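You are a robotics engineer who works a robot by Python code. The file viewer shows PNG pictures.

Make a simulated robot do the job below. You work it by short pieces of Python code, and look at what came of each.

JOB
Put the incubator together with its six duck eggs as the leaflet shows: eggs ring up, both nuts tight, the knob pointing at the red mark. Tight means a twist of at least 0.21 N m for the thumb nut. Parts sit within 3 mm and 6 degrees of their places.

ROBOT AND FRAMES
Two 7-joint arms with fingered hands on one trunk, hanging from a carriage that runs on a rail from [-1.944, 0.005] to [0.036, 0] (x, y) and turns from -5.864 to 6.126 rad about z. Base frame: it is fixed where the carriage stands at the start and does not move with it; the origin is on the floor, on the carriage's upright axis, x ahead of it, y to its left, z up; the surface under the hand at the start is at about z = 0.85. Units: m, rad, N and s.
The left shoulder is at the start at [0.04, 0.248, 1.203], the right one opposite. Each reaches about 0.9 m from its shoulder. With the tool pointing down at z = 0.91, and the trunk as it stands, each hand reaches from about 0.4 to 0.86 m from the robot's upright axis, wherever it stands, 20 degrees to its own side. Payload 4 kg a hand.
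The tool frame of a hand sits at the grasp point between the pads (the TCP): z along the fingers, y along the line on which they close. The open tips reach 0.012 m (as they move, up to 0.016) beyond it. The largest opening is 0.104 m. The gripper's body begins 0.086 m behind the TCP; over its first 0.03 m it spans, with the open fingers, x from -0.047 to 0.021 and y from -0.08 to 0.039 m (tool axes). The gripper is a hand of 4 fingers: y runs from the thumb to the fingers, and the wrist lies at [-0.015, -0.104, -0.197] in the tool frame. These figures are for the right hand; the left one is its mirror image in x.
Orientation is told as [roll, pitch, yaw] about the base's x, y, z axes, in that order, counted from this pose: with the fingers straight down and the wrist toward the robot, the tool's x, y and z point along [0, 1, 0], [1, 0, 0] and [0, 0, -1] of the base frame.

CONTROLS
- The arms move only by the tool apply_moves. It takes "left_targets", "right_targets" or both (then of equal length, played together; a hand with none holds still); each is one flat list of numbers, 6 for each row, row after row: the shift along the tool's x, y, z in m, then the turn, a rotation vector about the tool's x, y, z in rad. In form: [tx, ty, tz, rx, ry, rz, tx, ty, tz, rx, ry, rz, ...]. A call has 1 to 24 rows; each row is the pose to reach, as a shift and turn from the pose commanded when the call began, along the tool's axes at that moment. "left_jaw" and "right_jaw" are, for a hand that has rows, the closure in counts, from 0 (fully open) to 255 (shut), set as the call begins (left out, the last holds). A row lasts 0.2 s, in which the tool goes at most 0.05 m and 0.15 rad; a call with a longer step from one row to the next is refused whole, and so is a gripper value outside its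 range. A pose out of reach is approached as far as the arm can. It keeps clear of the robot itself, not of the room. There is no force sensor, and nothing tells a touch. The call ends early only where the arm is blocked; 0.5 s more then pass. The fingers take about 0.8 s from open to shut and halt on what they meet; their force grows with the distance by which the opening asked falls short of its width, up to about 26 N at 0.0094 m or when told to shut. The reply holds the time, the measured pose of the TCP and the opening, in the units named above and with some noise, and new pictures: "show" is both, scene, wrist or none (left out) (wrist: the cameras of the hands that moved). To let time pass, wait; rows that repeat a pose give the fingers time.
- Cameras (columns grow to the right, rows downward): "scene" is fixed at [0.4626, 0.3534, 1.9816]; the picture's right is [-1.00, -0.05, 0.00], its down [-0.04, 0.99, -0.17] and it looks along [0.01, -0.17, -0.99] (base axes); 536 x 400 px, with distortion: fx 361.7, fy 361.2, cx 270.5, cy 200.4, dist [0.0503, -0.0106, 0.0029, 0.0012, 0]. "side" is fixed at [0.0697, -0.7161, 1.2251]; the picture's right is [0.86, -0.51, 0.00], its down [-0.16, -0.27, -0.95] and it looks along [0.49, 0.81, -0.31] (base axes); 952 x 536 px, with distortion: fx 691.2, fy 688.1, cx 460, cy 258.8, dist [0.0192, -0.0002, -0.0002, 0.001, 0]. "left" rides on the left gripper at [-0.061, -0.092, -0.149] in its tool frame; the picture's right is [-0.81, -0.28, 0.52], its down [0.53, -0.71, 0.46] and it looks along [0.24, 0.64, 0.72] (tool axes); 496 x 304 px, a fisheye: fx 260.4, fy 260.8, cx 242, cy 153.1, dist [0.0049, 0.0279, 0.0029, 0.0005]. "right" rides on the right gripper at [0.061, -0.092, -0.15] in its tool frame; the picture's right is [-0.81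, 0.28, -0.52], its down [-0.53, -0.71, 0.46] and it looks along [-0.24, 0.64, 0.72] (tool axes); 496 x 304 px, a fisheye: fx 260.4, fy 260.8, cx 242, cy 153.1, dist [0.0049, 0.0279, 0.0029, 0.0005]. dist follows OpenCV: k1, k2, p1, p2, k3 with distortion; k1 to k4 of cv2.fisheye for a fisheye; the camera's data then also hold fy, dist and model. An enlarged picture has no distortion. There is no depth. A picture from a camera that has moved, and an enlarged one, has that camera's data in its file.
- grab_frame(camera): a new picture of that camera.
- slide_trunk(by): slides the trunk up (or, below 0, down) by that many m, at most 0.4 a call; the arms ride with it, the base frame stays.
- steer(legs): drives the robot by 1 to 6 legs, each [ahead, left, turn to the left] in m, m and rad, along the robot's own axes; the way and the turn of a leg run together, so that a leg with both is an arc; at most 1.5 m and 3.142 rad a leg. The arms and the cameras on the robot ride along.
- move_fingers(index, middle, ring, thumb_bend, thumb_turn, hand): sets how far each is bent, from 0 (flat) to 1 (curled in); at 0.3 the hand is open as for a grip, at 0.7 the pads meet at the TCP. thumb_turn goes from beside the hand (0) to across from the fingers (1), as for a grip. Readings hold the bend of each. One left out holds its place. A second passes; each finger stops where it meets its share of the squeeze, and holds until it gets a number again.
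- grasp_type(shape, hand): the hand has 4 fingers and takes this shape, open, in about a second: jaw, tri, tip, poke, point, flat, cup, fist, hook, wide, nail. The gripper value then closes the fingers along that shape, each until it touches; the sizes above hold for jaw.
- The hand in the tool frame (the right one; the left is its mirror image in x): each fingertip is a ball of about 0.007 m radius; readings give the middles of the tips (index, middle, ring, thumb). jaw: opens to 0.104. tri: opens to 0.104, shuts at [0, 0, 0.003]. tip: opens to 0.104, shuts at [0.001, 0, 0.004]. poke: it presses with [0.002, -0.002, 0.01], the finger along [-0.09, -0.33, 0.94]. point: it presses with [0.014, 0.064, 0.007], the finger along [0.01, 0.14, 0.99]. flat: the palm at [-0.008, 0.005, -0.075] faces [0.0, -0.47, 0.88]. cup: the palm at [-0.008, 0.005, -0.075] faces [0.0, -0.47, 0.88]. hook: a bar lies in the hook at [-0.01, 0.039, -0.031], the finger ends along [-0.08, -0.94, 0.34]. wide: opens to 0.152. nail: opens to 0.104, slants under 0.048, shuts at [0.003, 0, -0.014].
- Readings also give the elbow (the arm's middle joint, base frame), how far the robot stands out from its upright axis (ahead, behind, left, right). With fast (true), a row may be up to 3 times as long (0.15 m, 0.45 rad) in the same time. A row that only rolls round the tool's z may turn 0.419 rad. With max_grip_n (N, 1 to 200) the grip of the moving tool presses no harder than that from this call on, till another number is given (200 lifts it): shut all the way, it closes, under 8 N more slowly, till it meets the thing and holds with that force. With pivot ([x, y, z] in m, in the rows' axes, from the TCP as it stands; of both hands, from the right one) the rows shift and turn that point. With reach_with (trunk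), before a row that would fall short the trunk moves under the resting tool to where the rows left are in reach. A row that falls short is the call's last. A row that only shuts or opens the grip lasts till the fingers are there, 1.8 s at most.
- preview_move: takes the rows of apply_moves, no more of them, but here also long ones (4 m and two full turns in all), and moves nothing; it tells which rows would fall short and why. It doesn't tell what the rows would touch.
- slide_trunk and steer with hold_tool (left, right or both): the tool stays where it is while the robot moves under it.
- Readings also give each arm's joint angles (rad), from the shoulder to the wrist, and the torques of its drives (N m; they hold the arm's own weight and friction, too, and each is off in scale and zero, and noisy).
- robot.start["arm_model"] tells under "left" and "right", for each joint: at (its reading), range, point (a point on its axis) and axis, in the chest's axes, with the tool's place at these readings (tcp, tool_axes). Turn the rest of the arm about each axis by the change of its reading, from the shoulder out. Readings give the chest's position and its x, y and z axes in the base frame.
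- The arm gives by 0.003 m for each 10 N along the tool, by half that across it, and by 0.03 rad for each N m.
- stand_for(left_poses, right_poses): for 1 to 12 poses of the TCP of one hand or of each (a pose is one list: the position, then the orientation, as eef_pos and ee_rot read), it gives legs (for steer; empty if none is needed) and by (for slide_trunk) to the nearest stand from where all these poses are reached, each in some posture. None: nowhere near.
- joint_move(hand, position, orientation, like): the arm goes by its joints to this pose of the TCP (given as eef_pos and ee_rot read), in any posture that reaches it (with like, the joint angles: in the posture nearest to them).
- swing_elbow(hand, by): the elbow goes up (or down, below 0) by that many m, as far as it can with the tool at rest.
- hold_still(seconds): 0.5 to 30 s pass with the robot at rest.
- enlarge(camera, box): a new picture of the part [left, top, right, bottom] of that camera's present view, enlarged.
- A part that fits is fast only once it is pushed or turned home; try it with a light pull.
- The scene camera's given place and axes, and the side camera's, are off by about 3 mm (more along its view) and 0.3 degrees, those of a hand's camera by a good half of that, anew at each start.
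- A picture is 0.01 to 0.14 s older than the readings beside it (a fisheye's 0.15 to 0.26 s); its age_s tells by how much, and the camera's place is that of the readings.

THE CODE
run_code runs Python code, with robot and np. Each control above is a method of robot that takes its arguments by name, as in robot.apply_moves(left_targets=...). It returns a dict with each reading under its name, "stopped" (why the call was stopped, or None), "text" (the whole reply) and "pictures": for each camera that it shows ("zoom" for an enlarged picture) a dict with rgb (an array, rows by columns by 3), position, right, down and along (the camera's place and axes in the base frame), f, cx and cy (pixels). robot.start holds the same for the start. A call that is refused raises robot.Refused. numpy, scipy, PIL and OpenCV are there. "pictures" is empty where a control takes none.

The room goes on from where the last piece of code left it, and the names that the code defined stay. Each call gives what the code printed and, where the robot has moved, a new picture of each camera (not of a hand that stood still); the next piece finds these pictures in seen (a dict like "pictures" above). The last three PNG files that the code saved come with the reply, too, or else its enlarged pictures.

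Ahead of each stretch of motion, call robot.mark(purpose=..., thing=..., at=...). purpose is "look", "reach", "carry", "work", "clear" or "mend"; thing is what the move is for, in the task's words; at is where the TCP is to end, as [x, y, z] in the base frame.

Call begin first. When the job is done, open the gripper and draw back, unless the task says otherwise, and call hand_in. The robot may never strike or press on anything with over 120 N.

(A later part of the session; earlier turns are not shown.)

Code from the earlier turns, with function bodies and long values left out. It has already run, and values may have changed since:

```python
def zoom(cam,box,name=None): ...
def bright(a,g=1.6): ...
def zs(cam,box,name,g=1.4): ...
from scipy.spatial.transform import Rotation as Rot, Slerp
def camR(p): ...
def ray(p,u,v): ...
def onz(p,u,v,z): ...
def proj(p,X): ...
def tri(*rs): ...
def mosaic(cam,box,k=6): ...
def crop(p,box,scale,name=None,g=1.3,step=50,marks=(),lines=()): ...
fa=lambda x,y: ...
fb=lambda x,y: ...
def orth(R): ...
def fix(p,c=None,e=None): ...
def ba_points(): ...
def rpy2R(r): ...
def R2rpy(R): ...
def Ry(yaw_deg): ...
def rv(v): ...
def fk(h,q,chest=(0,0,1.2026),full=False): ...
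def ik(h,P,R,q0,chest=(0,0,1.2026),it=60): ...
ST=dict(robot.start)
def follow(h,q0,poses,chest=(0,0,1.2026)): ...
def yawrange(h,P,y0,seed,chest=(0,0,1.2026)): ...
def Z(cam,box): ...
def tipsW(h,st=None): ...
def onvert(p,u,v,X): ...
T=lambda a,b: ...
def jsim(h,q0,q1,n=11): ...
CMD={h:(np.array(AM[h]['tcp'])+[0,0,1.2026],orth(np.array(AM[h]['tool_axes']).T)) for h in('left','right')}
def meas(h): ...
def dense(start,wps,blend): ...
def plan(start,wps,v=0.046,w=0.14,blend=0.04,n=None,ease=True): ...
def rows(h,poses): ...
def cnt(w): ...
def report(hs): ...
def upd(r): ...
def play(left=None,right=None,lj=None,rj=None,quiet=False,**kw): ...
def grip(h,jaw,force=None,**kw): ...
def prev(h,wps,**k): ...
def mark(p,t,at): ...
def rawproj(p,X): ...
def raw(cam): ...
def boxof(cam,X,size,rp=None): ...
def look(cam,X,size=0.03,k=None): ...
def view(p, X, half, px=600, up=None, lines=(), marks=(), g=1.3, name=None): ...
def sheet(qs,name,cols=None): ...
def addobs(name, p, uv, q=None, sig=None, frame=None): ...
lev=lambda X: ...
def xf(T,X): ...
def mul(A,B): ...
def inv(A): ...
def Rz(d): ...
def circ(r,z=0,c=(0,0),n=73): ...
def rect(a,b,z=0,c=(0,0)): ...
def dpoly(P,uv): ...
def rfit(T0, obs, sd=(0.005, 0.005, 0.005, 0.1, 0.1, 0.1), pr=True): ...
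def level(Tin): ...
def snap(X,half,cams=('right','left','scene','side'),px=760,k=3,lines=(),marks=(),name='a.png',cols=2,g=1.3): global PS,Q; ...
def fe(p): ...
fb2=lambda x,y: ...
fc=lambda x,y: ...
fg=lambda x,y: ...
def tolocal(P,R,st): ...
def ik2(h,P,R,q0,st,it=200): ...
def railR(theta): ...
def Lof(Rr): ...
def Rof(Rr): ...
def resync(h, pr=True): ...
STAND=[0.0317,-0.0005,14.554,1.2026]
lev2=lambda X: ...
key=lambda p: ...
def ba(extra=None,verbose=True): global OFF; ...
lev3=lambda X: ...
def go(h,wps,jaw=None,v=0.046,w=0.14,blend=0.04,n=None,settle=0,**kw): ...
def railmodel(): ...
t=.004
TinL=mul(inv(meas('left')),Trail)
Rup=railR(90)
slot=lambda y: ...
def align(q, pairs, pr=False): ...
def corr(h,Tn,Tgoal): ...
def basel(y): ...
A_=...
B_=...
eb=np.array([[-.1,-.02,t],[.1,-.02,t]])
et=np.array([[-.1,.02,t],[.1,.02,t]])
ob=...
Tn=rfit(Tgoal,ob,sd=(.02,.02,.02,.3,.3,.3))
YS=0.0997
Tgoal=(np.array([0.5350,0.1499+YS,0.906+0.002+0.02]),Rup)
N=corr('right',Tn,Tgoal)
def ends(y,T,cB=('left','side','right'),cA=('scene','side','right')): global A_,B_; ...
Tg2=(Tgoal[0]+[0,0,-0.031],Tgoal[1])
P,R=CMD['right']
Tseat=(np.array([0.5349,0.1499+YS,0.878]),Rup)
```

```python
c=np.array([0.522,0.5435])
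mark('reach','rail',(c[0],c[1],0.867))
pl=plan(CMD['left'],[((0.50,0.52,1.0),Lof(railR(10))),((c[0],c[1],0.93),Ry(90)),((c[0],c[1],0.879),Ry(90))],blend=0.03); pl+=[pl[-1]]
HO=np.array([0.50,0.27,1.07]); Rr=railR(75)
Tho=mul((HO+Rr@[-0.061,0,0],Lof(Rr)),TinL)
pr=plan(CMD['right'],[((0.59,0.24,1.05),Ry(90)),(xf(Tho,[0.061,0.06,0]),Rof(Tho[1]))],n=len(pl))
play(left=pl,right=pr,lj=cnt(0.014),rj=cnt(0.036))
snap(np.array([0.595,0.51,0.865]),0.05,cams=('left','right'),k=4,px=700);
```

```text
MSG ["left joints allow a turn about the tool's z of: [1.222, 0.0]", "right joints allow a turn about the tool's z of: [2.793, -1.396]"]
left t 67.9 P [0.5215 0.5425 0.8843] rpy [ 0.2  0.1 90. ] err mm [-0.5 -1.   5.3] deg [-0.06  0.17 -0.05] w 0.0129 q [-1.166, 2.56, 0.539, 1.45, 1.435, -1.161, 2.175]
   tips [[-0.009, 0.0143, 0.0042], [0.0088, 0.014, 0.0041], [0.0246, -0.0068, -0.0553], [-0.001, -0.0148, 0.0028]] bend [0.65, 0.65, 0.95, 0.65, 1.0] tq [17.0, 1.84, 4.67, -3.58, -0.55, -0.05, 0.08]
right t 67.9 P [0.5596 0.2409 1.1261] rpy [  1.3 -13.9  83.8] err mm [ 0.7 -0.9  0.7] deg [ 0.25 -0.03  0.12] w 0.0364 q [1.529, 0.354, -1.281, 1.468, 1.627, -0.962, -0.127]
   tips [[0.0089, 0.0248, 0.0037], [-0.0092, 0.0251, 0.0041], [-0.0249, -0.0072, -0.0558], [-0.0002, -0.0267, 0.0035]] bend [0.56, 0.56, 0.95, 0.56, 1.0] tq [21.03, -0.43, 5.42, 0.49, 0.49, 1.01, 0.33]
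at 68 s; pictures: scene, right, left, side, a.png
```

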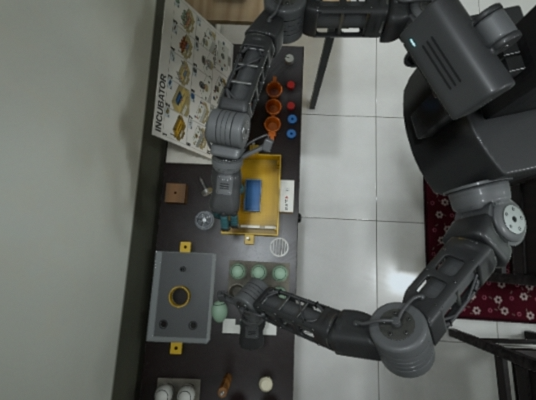

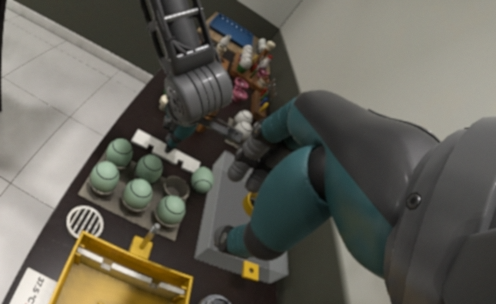

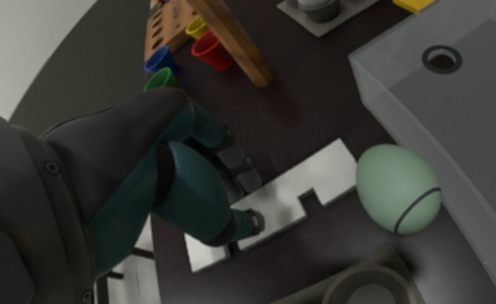

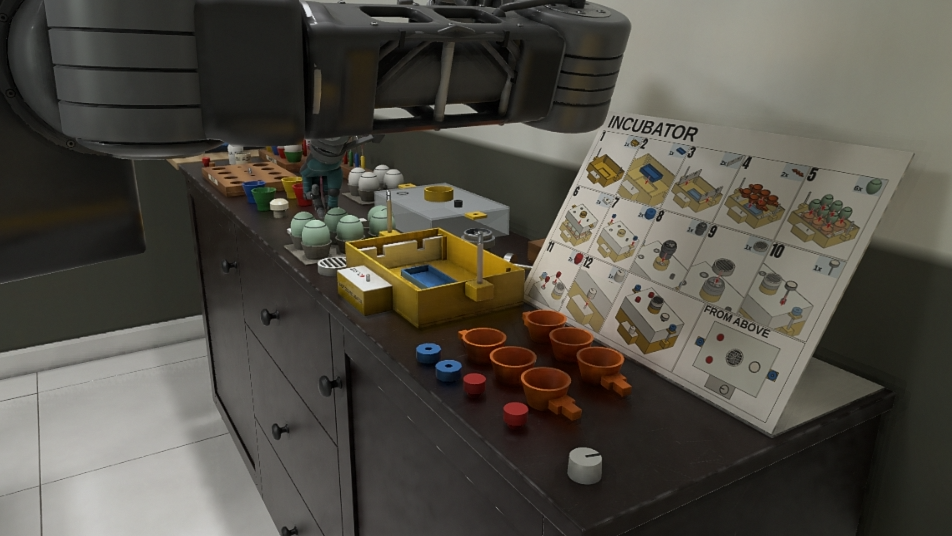

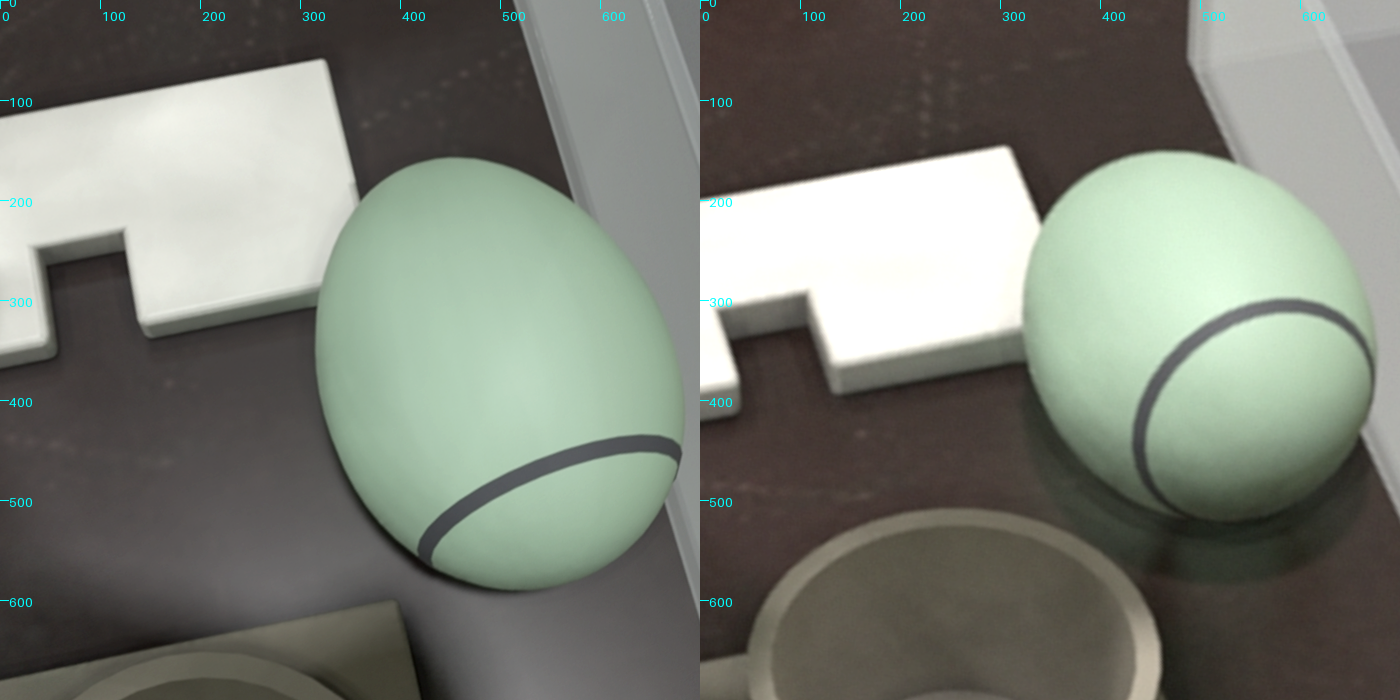

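```python
qL=np.array(ST['left_joint angles'])
def reachmap(h,q0,P0,R0_,tests,z,yaws):
    st=STAND[:3]+[z]
    for n,P in tests:
        out=[]
        for y in yaws:
            q=np.array(q0); 
            for Pi,Ri in plan((P0,R0_),[(np.array(P),Ry(y))],v=0.08,w=0.3,ease=False): q,e=ik2(h,Pi,Ri,q,st,25)
            q,e=ik2(h,Pi,Ri,q,st,60); out.append('%4d:%s'%(y,'ok' if e<1e-3 else '%2.0f'%(e*1000)))
        print(z,n.ljust(8),' '.join(out))
tests=[('rail1',(0.522,0.5435,0.865)),('egg566',(0.566,0.385,0.893)),('egg44',(0.44,0.385,0.893)),('lying',(0.605,0.49,0.875)),('far',(0.571,0.09,0.915)),('near',(0.499,0.09,0.915)),('lid',(0.7225,0.46,0.92)),('lidon',(0.535,0.15,0.975))]
for z in(1.2026,1.10,1.03): reachmap('left',qL,*CMD['left'],tests,z,(-90,-45,-20,0,20,45,90))
```

```text
1.2026 rail1     -90:63  -45:11  -20:ok    0:ok   20:ok   45:ok   90:21
1.2026 egg566    -90:61  -45:11  -20:ok    0:ok   20:ok   45:17   90:73
1.2026 egg44     -90:ok  -45:ok  -20:ok    0:ok   20:ok   45:ok   90: 3
1.2026 lying     -90:111  -45:63  -20:28    0:10   20:11   45:28   90:79
1.2026 far       -90:130  -45:100  -20:104    0:119   20:139   45:170   90:220
1.2026 near      -90:87  -45:61  -20:71    0:89   20:112   45:143   90:191
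1.2026 lid       -90:169  -45:114  -20:90    0:81   20:83   45:101   90:153
1.2026 lidon     -90:57  -45:19  -20:23    0:40   20:63   45:97   90:151
1.1 rail1     -90:38  -45:ok  -20:ok    0:ok   20:ok   45:ok   90:ok
1.1 egg566    -90:22  -45:ok  -20:ok    0:ok   20:ok   45:ok   90:39
1.1 egg44     -90:ok  -45:ok  -20:ok    0:ok   20:ok   45:ok   90:ok
1.1 lying     -90:73  -45:17  -20:ok    0:ok   20:ok   45:ok   90:41
1.1 far       -90:99  -45:65  -20:70    0:86   20:109   45:143   90:198
1.1 near      -90:54  -45:25  -20:35    0:55   20:81   45:116   90:168
1.1 lid       -90:145  -45:84  -20:59    0:49   20:51   45:70   90:128
1.1 lidon     -90:37  -45:ok  -20:ok    0:18   20:43   45:78   90:137
1.03 rail1     -90:19  -45:ok  -20:ok    0:ok   20:ok   45:ok   90:ok
1.03 egg566    -90:10  -45:ok  -20:ok    0:ok   20:ok   45:ok   90:27
1.03 egg44     -90:ok  -45:ok  -20:ok    0:ok   20:ok   45:ok   90:ok
1.03 lying     -90:56  -45:ok  -20:ok    0:ok   20:ok   45:ok   90:27
1.03 far       -90:89  -45:53  -20:58    0:75   20:99   45:134   90:192
1.03 near      -90:43  -45:13  -20:24    0:44   20:71   45:107   90:162
1.03 lid       -90:139  -45:76  -20:50    0:39   20:42   45:61   90:120
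1.03 lidon     -90:35  -45:ok  -20:ok    0:16   20:41   45:77   90:137
at 68 s; pictures: none, as the robot has not moved
```

```python
w1=[((0.513,0.542,0.879),Ry(67)),((0.513,0.542,0.867),Ry(65))]; w2=[((0.49,0.544,0.867),Ry(65)),((0.413,0.56,0.867),Ry(65))]
t_=robot.preview_move(left_targets=rows('left',w1+w2))['text']; print(t_)
if t_.startswith('every'):
    go('left',w1,v=0.012,blend=0.005)
    mark('work','rail',w2[-1][0])
    go('left',w2,v=0.016,blend=0.01)
    snap(np.array([0.425,0.56,0.858]),0.1,cams=('left','scene'),k=3,px=760);
```

```text
every row is in reach
left fingertips at the last pose, as now bent (base frame): [[0.427, 0.569, 0.863], [0.411, 0.576, 0.863], [0.387, 0.564, 0.923], [0.407, 0.546, 0.864]]
MSG ["left joints allow a turn about the tool's z of: [1.047, -0.349]"]
left t 69.5 P [0.5136 0.542  0.8711] rpy [-0.2 -0.3 64.8] err mm [0.6 0.  4.1] deg [ 0.19 -0.28 -0.2 ] w 0.013 q [-1.115, 2.41, 0.511, 1.627, 1.134, -0.946, 1.974]
   tips [[-0.009, 0.0143, 0.0042], [0.0088, 0.014, 0.0041], [0.0246, -0.0068, -0.0553], [-0.001, -0.0148, 0.0028]] bend [0.65, 0.65, 0.95, 0.65, 1.0] tq [13.53, 1.91, 3.92, -3.08, -0.21, -0.01, -0.07]
MSG ["left joints allow a turn about the tool's z of: [2.618, -1.396]"]
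left t 71.4 P [0.4156 0.5602 0.8698] rpy [-0.2 -0.5 64.8] err mm [2.6 0.2 2.8] deg [ 0.32 -0.4  -0.2 ] w 0.015 q [-0.902, 2.14, 0.33, 1.937, 0.911, -1.004, 2.039]
   tips [[-0.009, 0.0143, 0.0042], [0.0088, 0.014, 0.0041], [0.0246, -0.0068, -0.0553], [-0.001, -0.0148, 0.0028]] bend [0.65, 0.65, 0.95, 0.64, 1.0] tq [9.51, 5.02, 3.7, -1.4, -0.09, -0.14, -0.07]
at 72 s; pictures: scene, left, side, a.png
```

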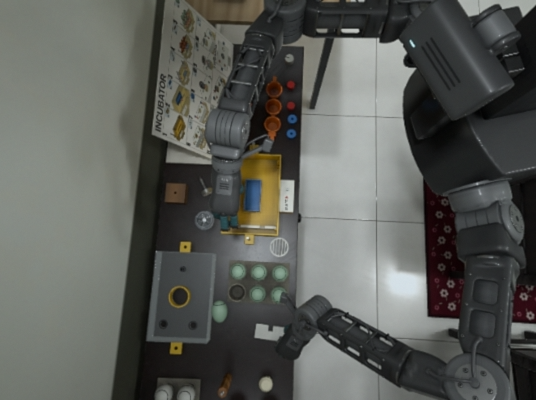

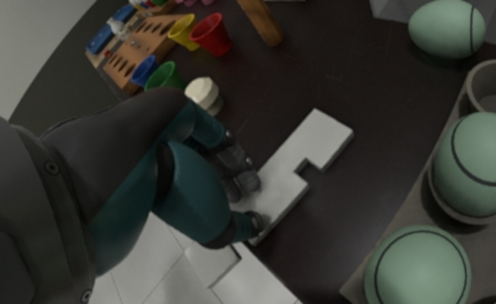

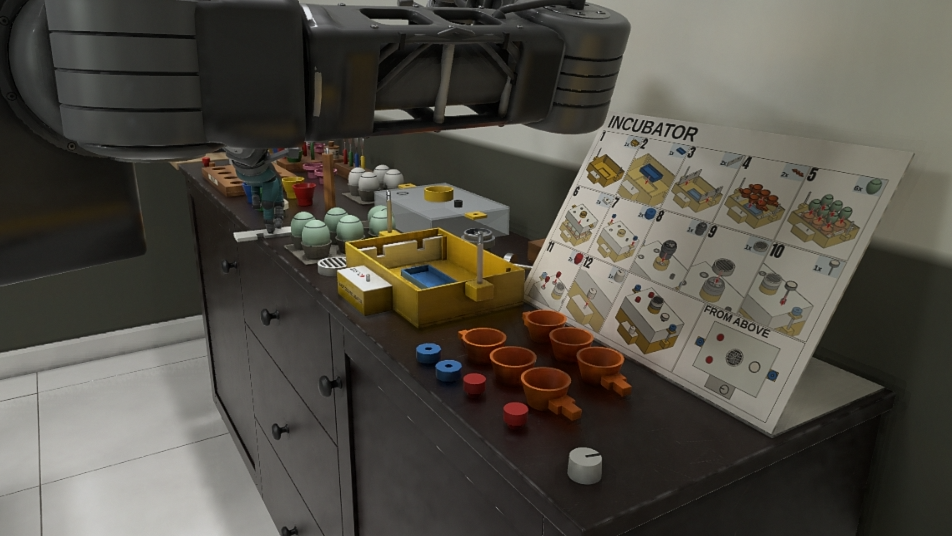

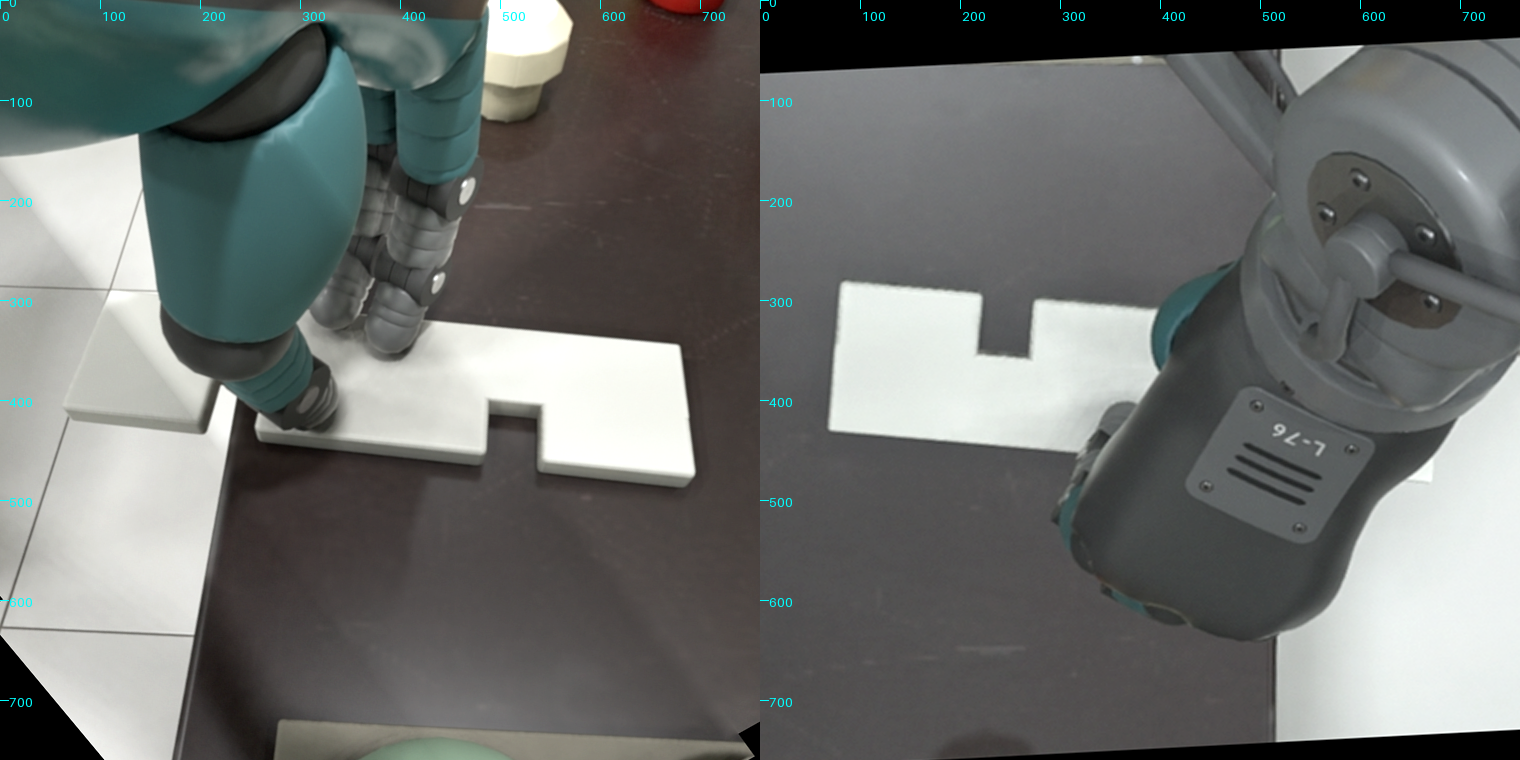

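```python
Tr2=rfit((np.array([0.424,0.56,0.858]),np.eye(3)),[(Q['scene'],(69,430),(.08,.02,0)),(Q['scene'],(81,281),(.08,-.02,0)),(Q['scene'],(672,482),(-.08,.02,0))],sd=(.01,.01,.0001,.0002,.0002,.2))
ang=Rot.from_matrix(Tr2[1]).as_euler('xyz',degrees=True)[2]; g=xf(Tr2,[-0.0615,0.0005,0]); print(g,ang)
assert g[0]<0.369
mark('reach','rail',(g[0],g[1],0.857))
P,R=CMD['left']; Rg=Ry(90+ang)
play(left=[(P+[0,0,0.011],R)],quiet=True)
go('left',[(P+[-0.01,0,0.018],R),((g[0],g[1],0.882),Rg),((g[0],g[1],0.8563),Rg)],jaw=cnt(0.056),v=0.018,blend=0.01,settle=1)
snap(np.array([g[0],g[1],0.856]),0.045,cams=('left','side'),k=5,px=700,marks=tipsW('left')[[0,1,3]]);
```

```text
fit [0.4254 0.5605 0.858 ] rot [-0.   0.  -5.4] res mm [-0.   0.1  0.1 -0.1 -0.  -0. ]
[0.3642 0.5668 0.858 ] -5.383856087347457
MSG ["left joints allow a turn about the tool's z of: [2.793, -1.571]"]
MSG ["left joints allow a turn about the tool's z of: [3.491, -1.571]"]
left t 74.0 P [0.3645 0.5677 0.8562] rpy [ 0.1  0.1 84.9] err mm [ 0.3  0.9 -0.1] deg [-0.05  0.06  0.24] w 0.0552 q [-0.92, 2.101, 0.326, 1.979, 0.99, -1.197, 2.286]
   tips [[-0.0087, 0.0361, 0.0046], [0.0081, 0.0354, 0.0044], [0.0246, -0.0068, -0.0553], [0.0002, -0.0362, 0.0036]] bend [0.49, 0.49, 0.95, 0.49, 1.0] tq [11.27, 6.52, 5.88, -1.78, -0.47, -0.18, -0.08]
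at 74 s; pictures: scene, left, side, a.png
```

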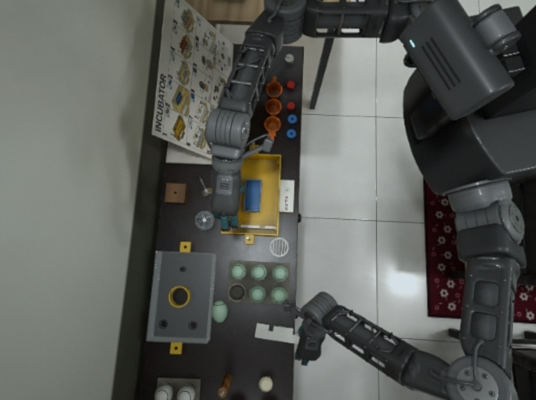

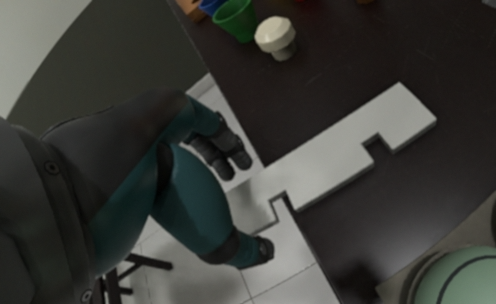

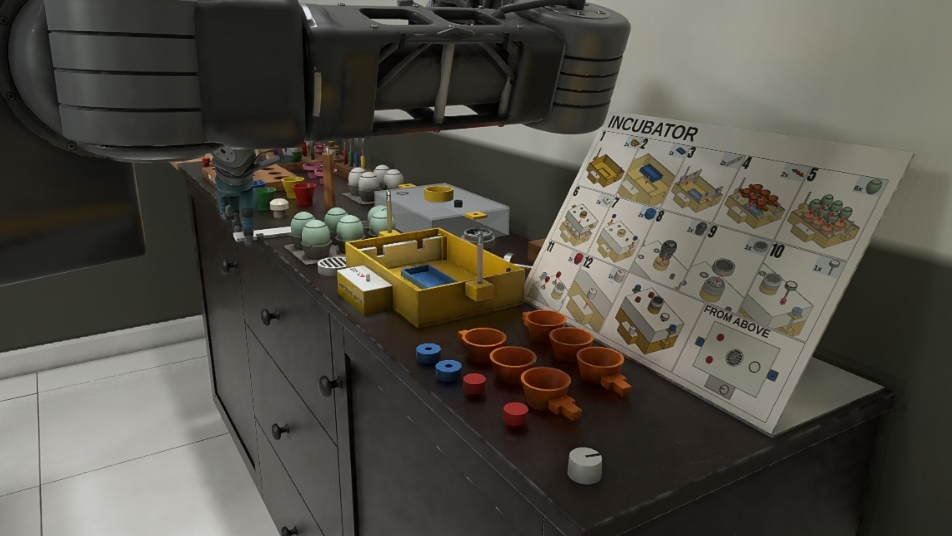

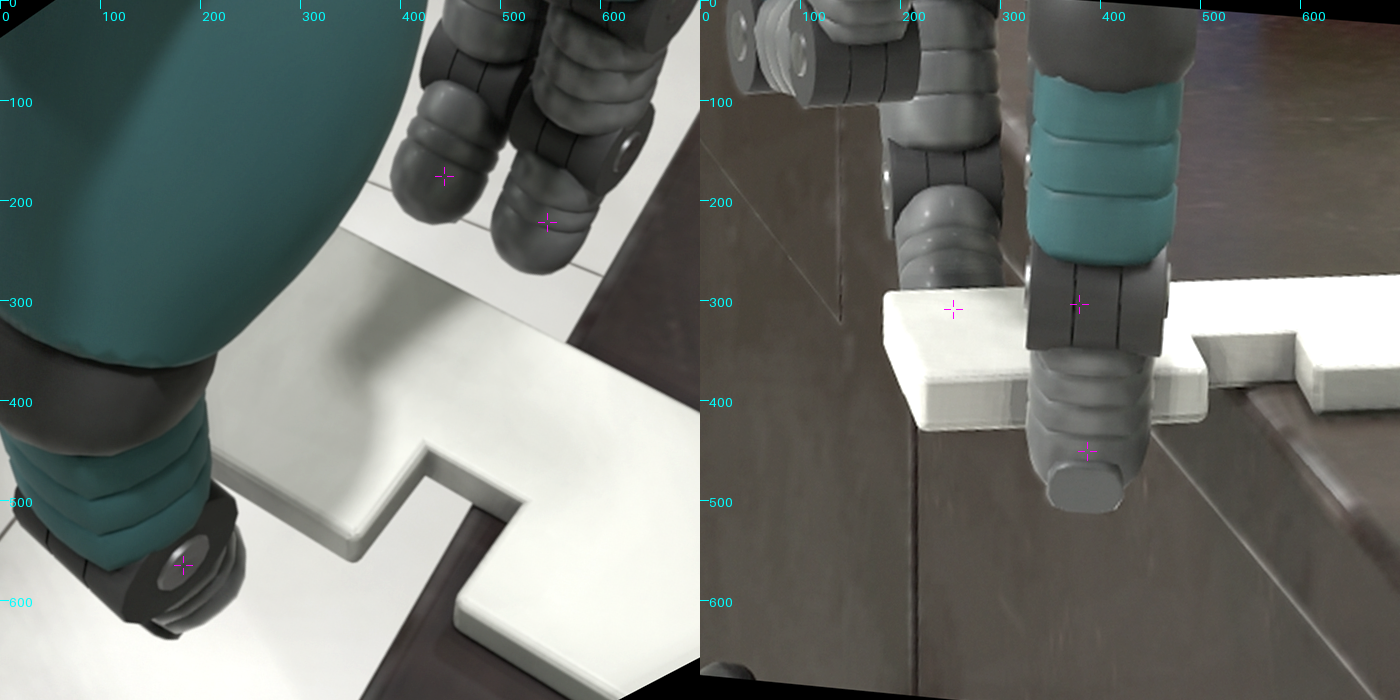

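```python
P,R=CMD['left']
play(left=[(P+[0,0,0.001],R)],lj=255,max_grip_n=15)
P,R=CMD['left']
mark('carry','rail',HO+Rr@[-0.061,0,0])
if 0.032<ST['left_width']<0.041:
    go('left',[(P+[0,0.002,0.010],R),(P+[0.012,0.003,0.025],R)],v=0.012,blend=0.005)
X=xf(CMD['left'],[-0.061,0,0.003])
Qb=snap(X,0.095,cams=('left','side'),k=3,px=800,name='a.png')
```

```text
MSG ["left joints allow a turn about the tool's z of: [3.665, -1.571]"]
left t 74.7 P [0.3654 0.5682 0.858 ] rpy [ 0.1  0.1 84.8] err mm [1.2 1.4 0.7] deg [-0.11  0.07  0.18] w 0.0431 q [-0.915, 2.1, 0.326, 1.979, 0.991, -1.197, 2.285]
   tips [[-0.0096, 0.0269, 0.0039], [0.0089, 0.0281, 0.0042], [0.0246, -0.0068, -0.0553], [-0.0004, -0.0305, 0.0031]] bend [0.54, 0.54, 0.95, 0.52, 1.0] tq [11.13, 5.67, 5.75, -1.57, -0.5, -0.32, 0.0]
at 75 s; pictures: scene, left, side, a.png
```

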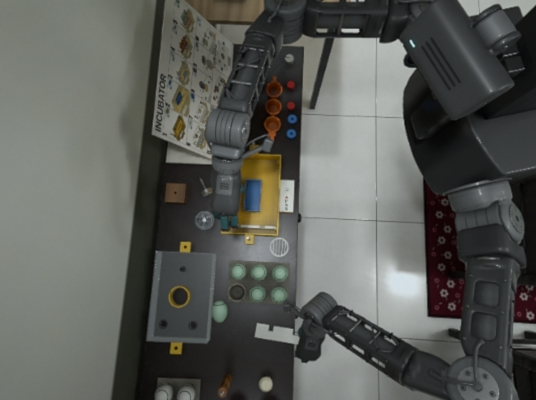

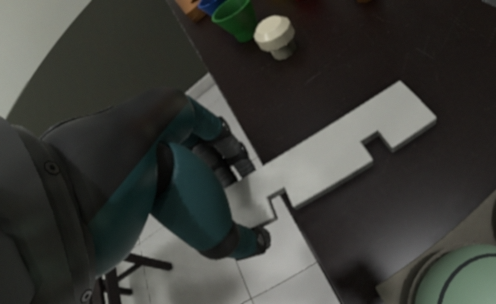

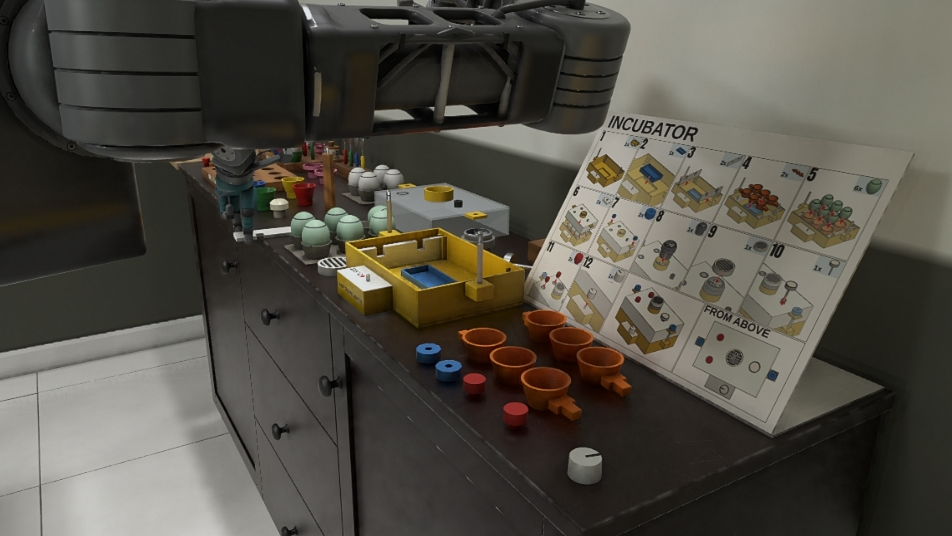

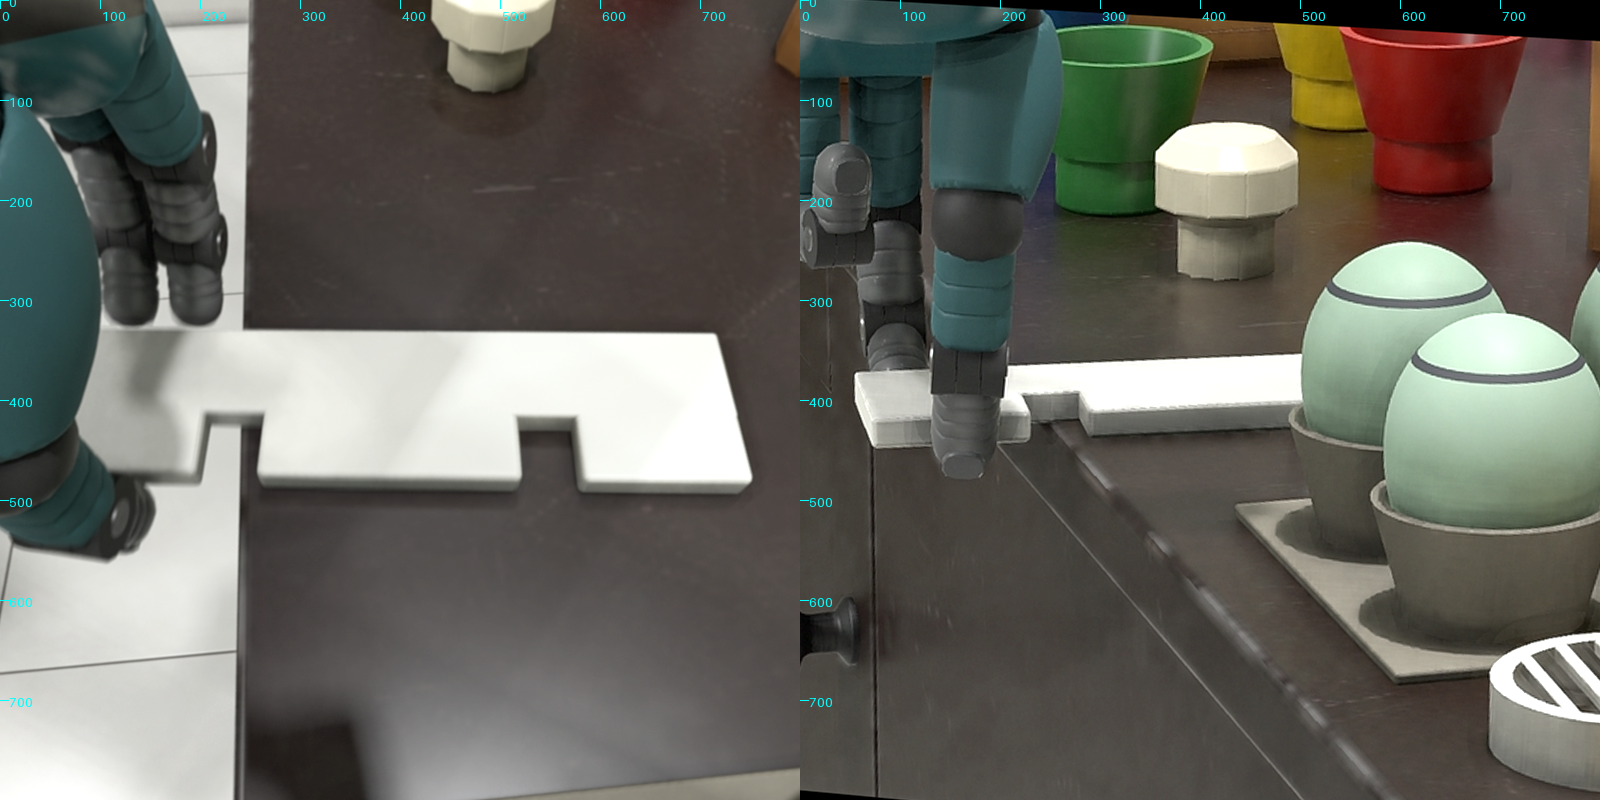

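```python
play(left=[CMD['left']]*3,lj=255,max_grip_n=15)
P,R=CMD['left']
if 0.032<ST['left_width']<0.039:
    go('left',[(P+[0,0.002,0.010],R),(P+[0.012,0.003,0.025],R)],v=0.012,blend=0.005)
X=xf(CMD['left'],[-0.061,0,0.003])
Qb=snap(X,0.095,cams=('left','side'),k=3,px=800,name='a.png')
```

```text
MSG ["left joints allow a turn about the tool's z of: [3.665, -1.571]"]
left t 76.0 P [0.3654 0.5682 0.8578] rpy [ 0.1  0.1 84.8] err mm [1.2 1.4 0.5] deg [-0.11  0.07  0.18] w 0.0327 q [-0.916, 2.1, 0.326, 1.979, 0.991, -1.197, 2.285]
   tips [[-0.0084, 0.0227, 0.0036], [0.0093, 0.0233, 0.0043], [0.0258, -0.0062, -0.063], [-0.0002, -0.0275, 0.0025]] bend [0.58, 0.58, 1.0, 0.56, 1.0] tq [11.19, 6.34, 6.16, -2.09, -0.41, -0.25, -0.05]
MSG ["left joints allow a turn about the tool's z of: [6.283, -1.571]"]
left t 76.9 P [0.3761 0.5698 0.8824] rpy [ 0.2  0.1 84.8] err mm [-0.1 -0.   0.1] deg [-0.1   0.18  0.18] w 0.0328 q [-0.86, 2.101, 0.339, 1.972, 1.045, -1.225, 2.222]
   tips [[-0.0084, 0.0227, 0.0036], [0.0093, 0.0233, 0.0043], [0.0252, -0.0053, -0.0653], [-0.0002, -0.0275, 0.0025]] bend [0.58, 0.58, 1.0, 0.56, 1.0] tq [11.63, 6.46, 6.39, -2.1, -0.53, -0.23, 0.06]
at 77 s; pictures: scene, left, side, a.png
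```

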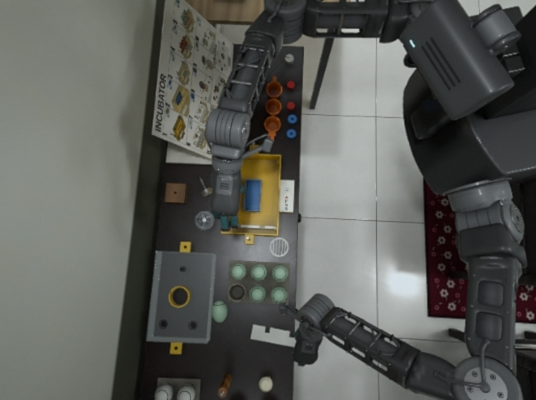

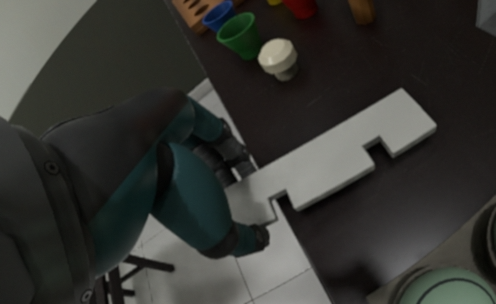

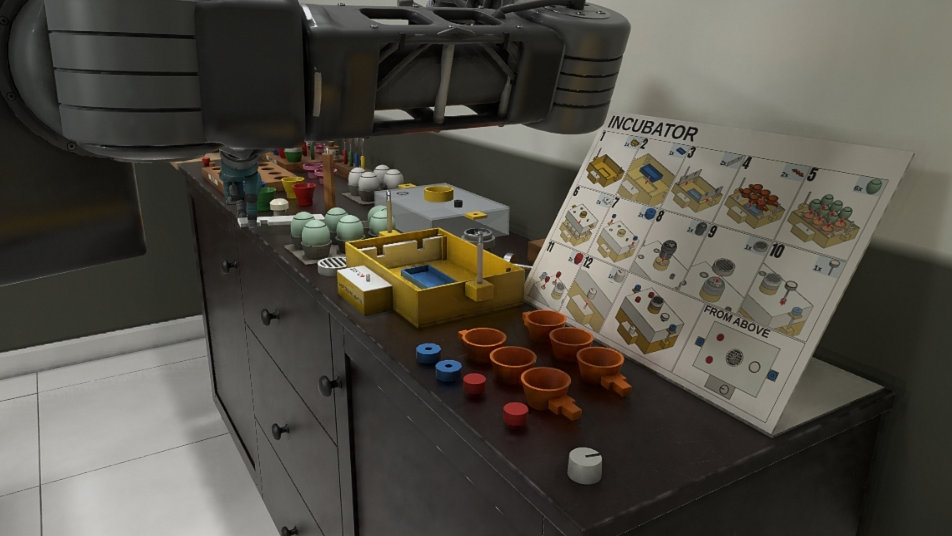

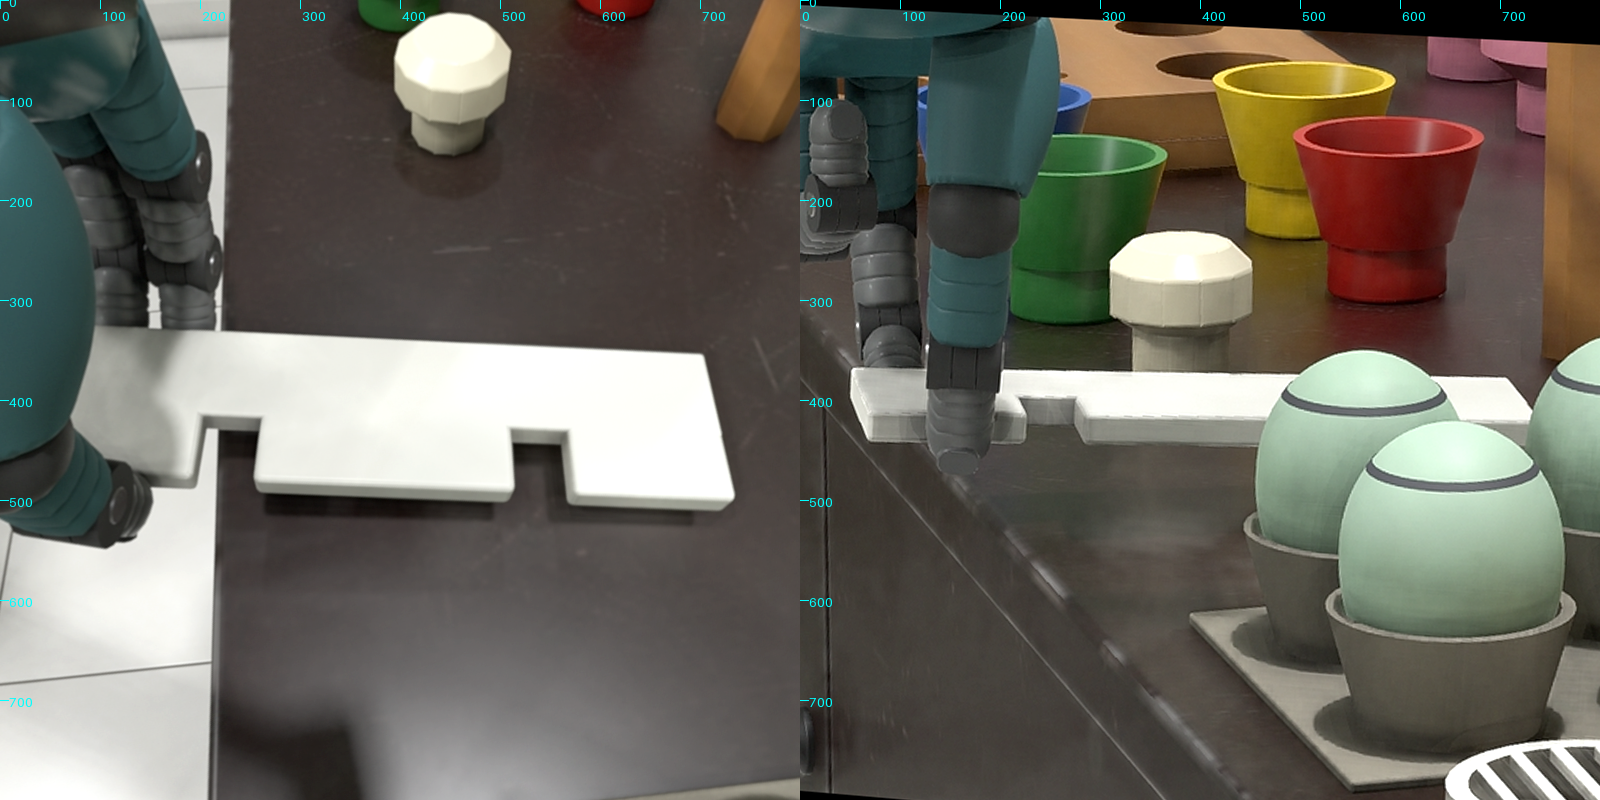

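```python
P,R=CMD['left']
wpL=[(P+[0.01,0,0.05],R),((0.42,0.52,1.02),Lof(railR(50))),(HO+Rr@[-0.061,0,0],Lof(Rr))]
go('left',wpL,v=0.04,w=0.11,settle=2)
Trail=mul(meas('left'),TinL)
snap(HO,0.1,cams=('left','right','side','scene'),k=3,px=760,lines=[xf(Trail,m) for m in railmodel()]);
```

```text
MSG ["left joints allow a turn about the tool's z of: [1.222, -0.873]"]
left t 80.8 P [0.4392 0.2687 1.0717] rpy [-0.1 75.2 89.9] err mm [ 0.2 -1.3  1.7] deg [-0.23 -0.01 -0.05] w 0.0322 q [-0.908, 2.124, 0.813, 1.857, 2.524, -1.117, 1.751]
   tips [[-0.0084, 0.0227, 0.0036], [0.0093, 0.0233, 0.0043], [0.0251, -0.0044, -0.0655], [0.0004, -0.0256, 0.0034]] bend [0.58, 0.57, 1.0, 0.56, 1.0] tq [12.51, 4.02, 8.05, -2.56, 0.59, 0.19, -0.19]
at 81 s; pictures: scene, left, side, a.png
```

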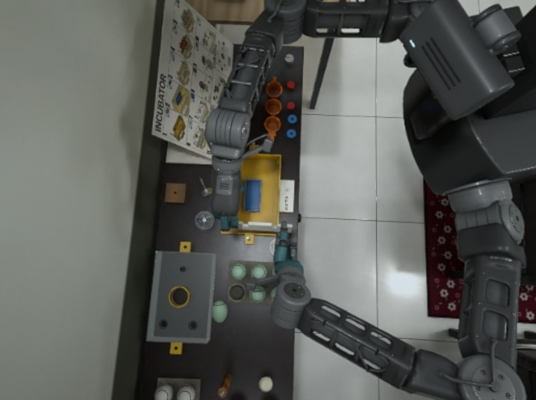

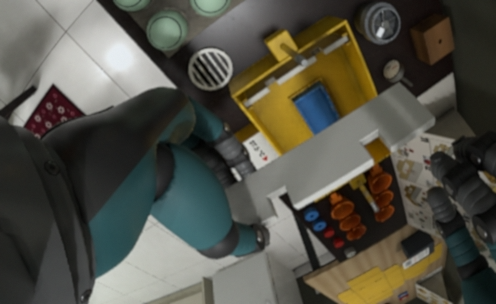

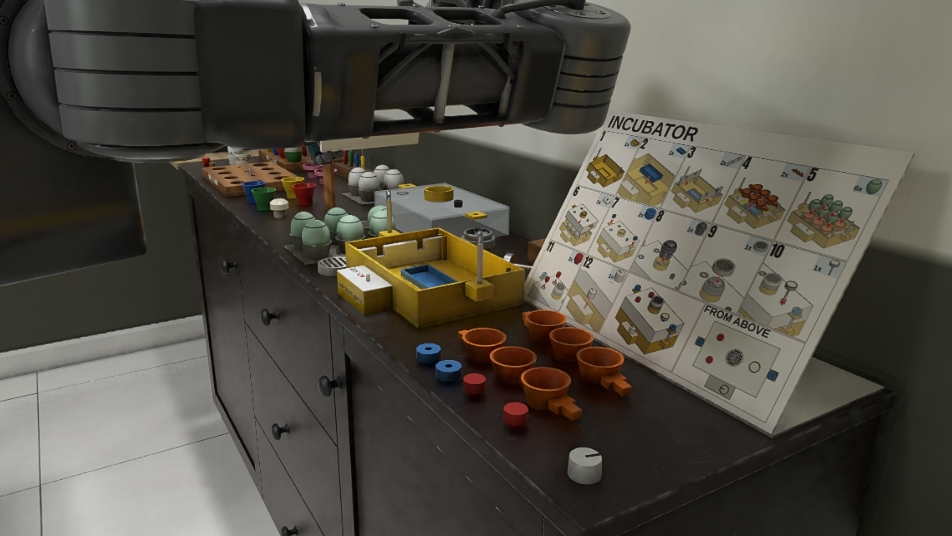

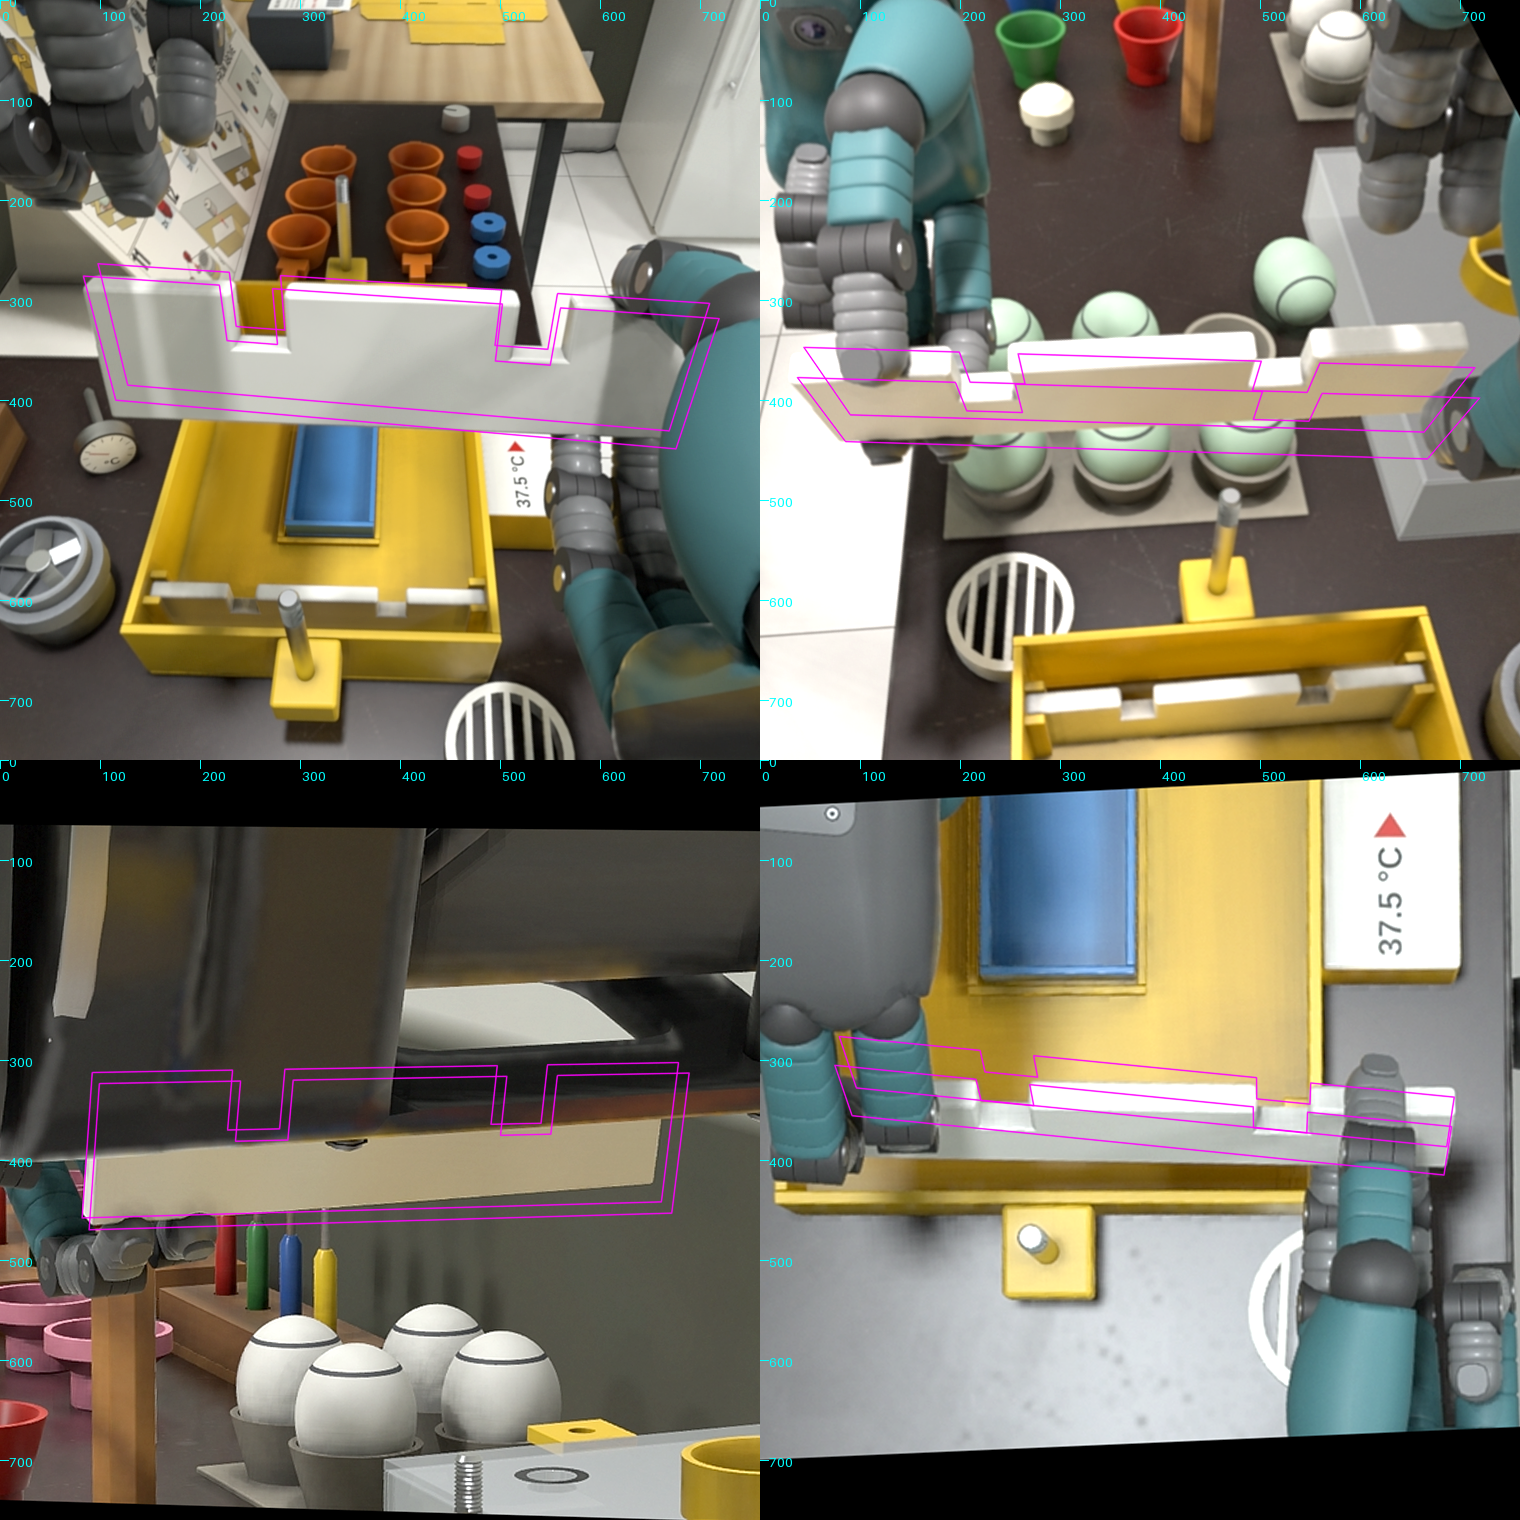

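```python
ob=[(Q['right'],(707,347),(.08,.02,t)),(Q['right'],(705,323),(.08,.02,-t)),(Q['right'],(497,356),(.029,.02,t)),(Q['right'],(253,369),(-.029,.02,t)),
(Q['side'],(653,423),(.08,-.02,t)),(Q['side'],(92,464),(-.08,-.02,t)),(Q['scene'],(270,324),(.029,.02,t)),(Q['scene'],(494,324),(-.029,.02,t)),(Q['scene'],(696,328),(-.08,.02,t)),(Q['scene'],(683,408),(-.08,-.02,-t))]
Trail=rfit(Trail,ob,sd=(.02,.02,.02,.3,.3,.3))
Rg=rv(Trail[1][:,1]*np.radians(3))@Rof(Trail[1])
Pg=xf(Trail,[0.061,0.02-0.008+0.003,0.0005]); print(Pg,np.degrees(R2rpy(Rg)))
mark('reach','rail',Pg)
go('right',[(xf(Trail,[0.061,0.042,0]),Rg),(Pg,Rg)],v=0.015,blend=0.01)
grip('right',255,24)
snap(xf(Trail,[0.05,0,0]),0.05,cams=('left','right'),k=4,px=700,lines=[xf(Trail,m) for m in railmodel()]);
```

```text
fit [0.4985 0.2661 1.0734] rot [104.4  -0.1  -1.2] res mm [ 1.3 -0.1 -0.1 -1.4  0.7  0.3  0.1  0.1  0.1  1.  -0.6  0.3  0.2 -0.8  0.6  0.3 -0.2  0.1  1.   0.2]
[0.5594 0.2606 1.088 ] [ -0.9071 -14.3307  91.9186]
MSG ["right joints allow a turn about the tool's z of: [2.793, -1.047]"]
right t 82.3 P [0.5608 0.2598 1.0882] rpy [ -0.9 -14.6  91.6] err mm [ 1.4 -0.8  0.2] deg [ 0.22 -0.   -0.31] w 0.0364 q [1.466, 0.288, -1.285, 1.372, 1.686, -0.939, -0.356]
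   tips [[0.0089, 0.0248, 0.0037], [-0.0092, 0.0251, 0.0041], [-0.0249, -0.0072, -0.0558], [-0.0002, -0.0267, 0.0035]] bend [0.56, 0.56, 0.95, 0.56, 1.0] tq [21.09, 0.01, 4.95, 1.8, 0.37, 1.14, 0.44]
MSG ["right joints allow a turn about the tool's z of: [2.793, -1.047]"]
right t 84.4 P [0.561  0.2599 1.0878] rpy [ -1.  -14.6  91.6] err mm [ 1.6 -0.7 -0.2] deg [ 0.23 -0.11 -0.33] w 0.0027 q [1.466, 0.29, -1.285, 1.374, 1.686, -0.939, -0.356]
   tips [[0.0068, 0.0068, 0.0035], [-0.006, 0.0055, 0.0033], [-0.0253, -0.0068, -0.06], [0.0013, -0.0102, 0.0017]] bend [0.7, 0.7, 0.98, 0.67, 1.0] tq [20.85, -0.63, 4.82, 1.97, 0.67, 0.98, 0.36]
at 84 s; pictures: scene, right, side, a.png
```

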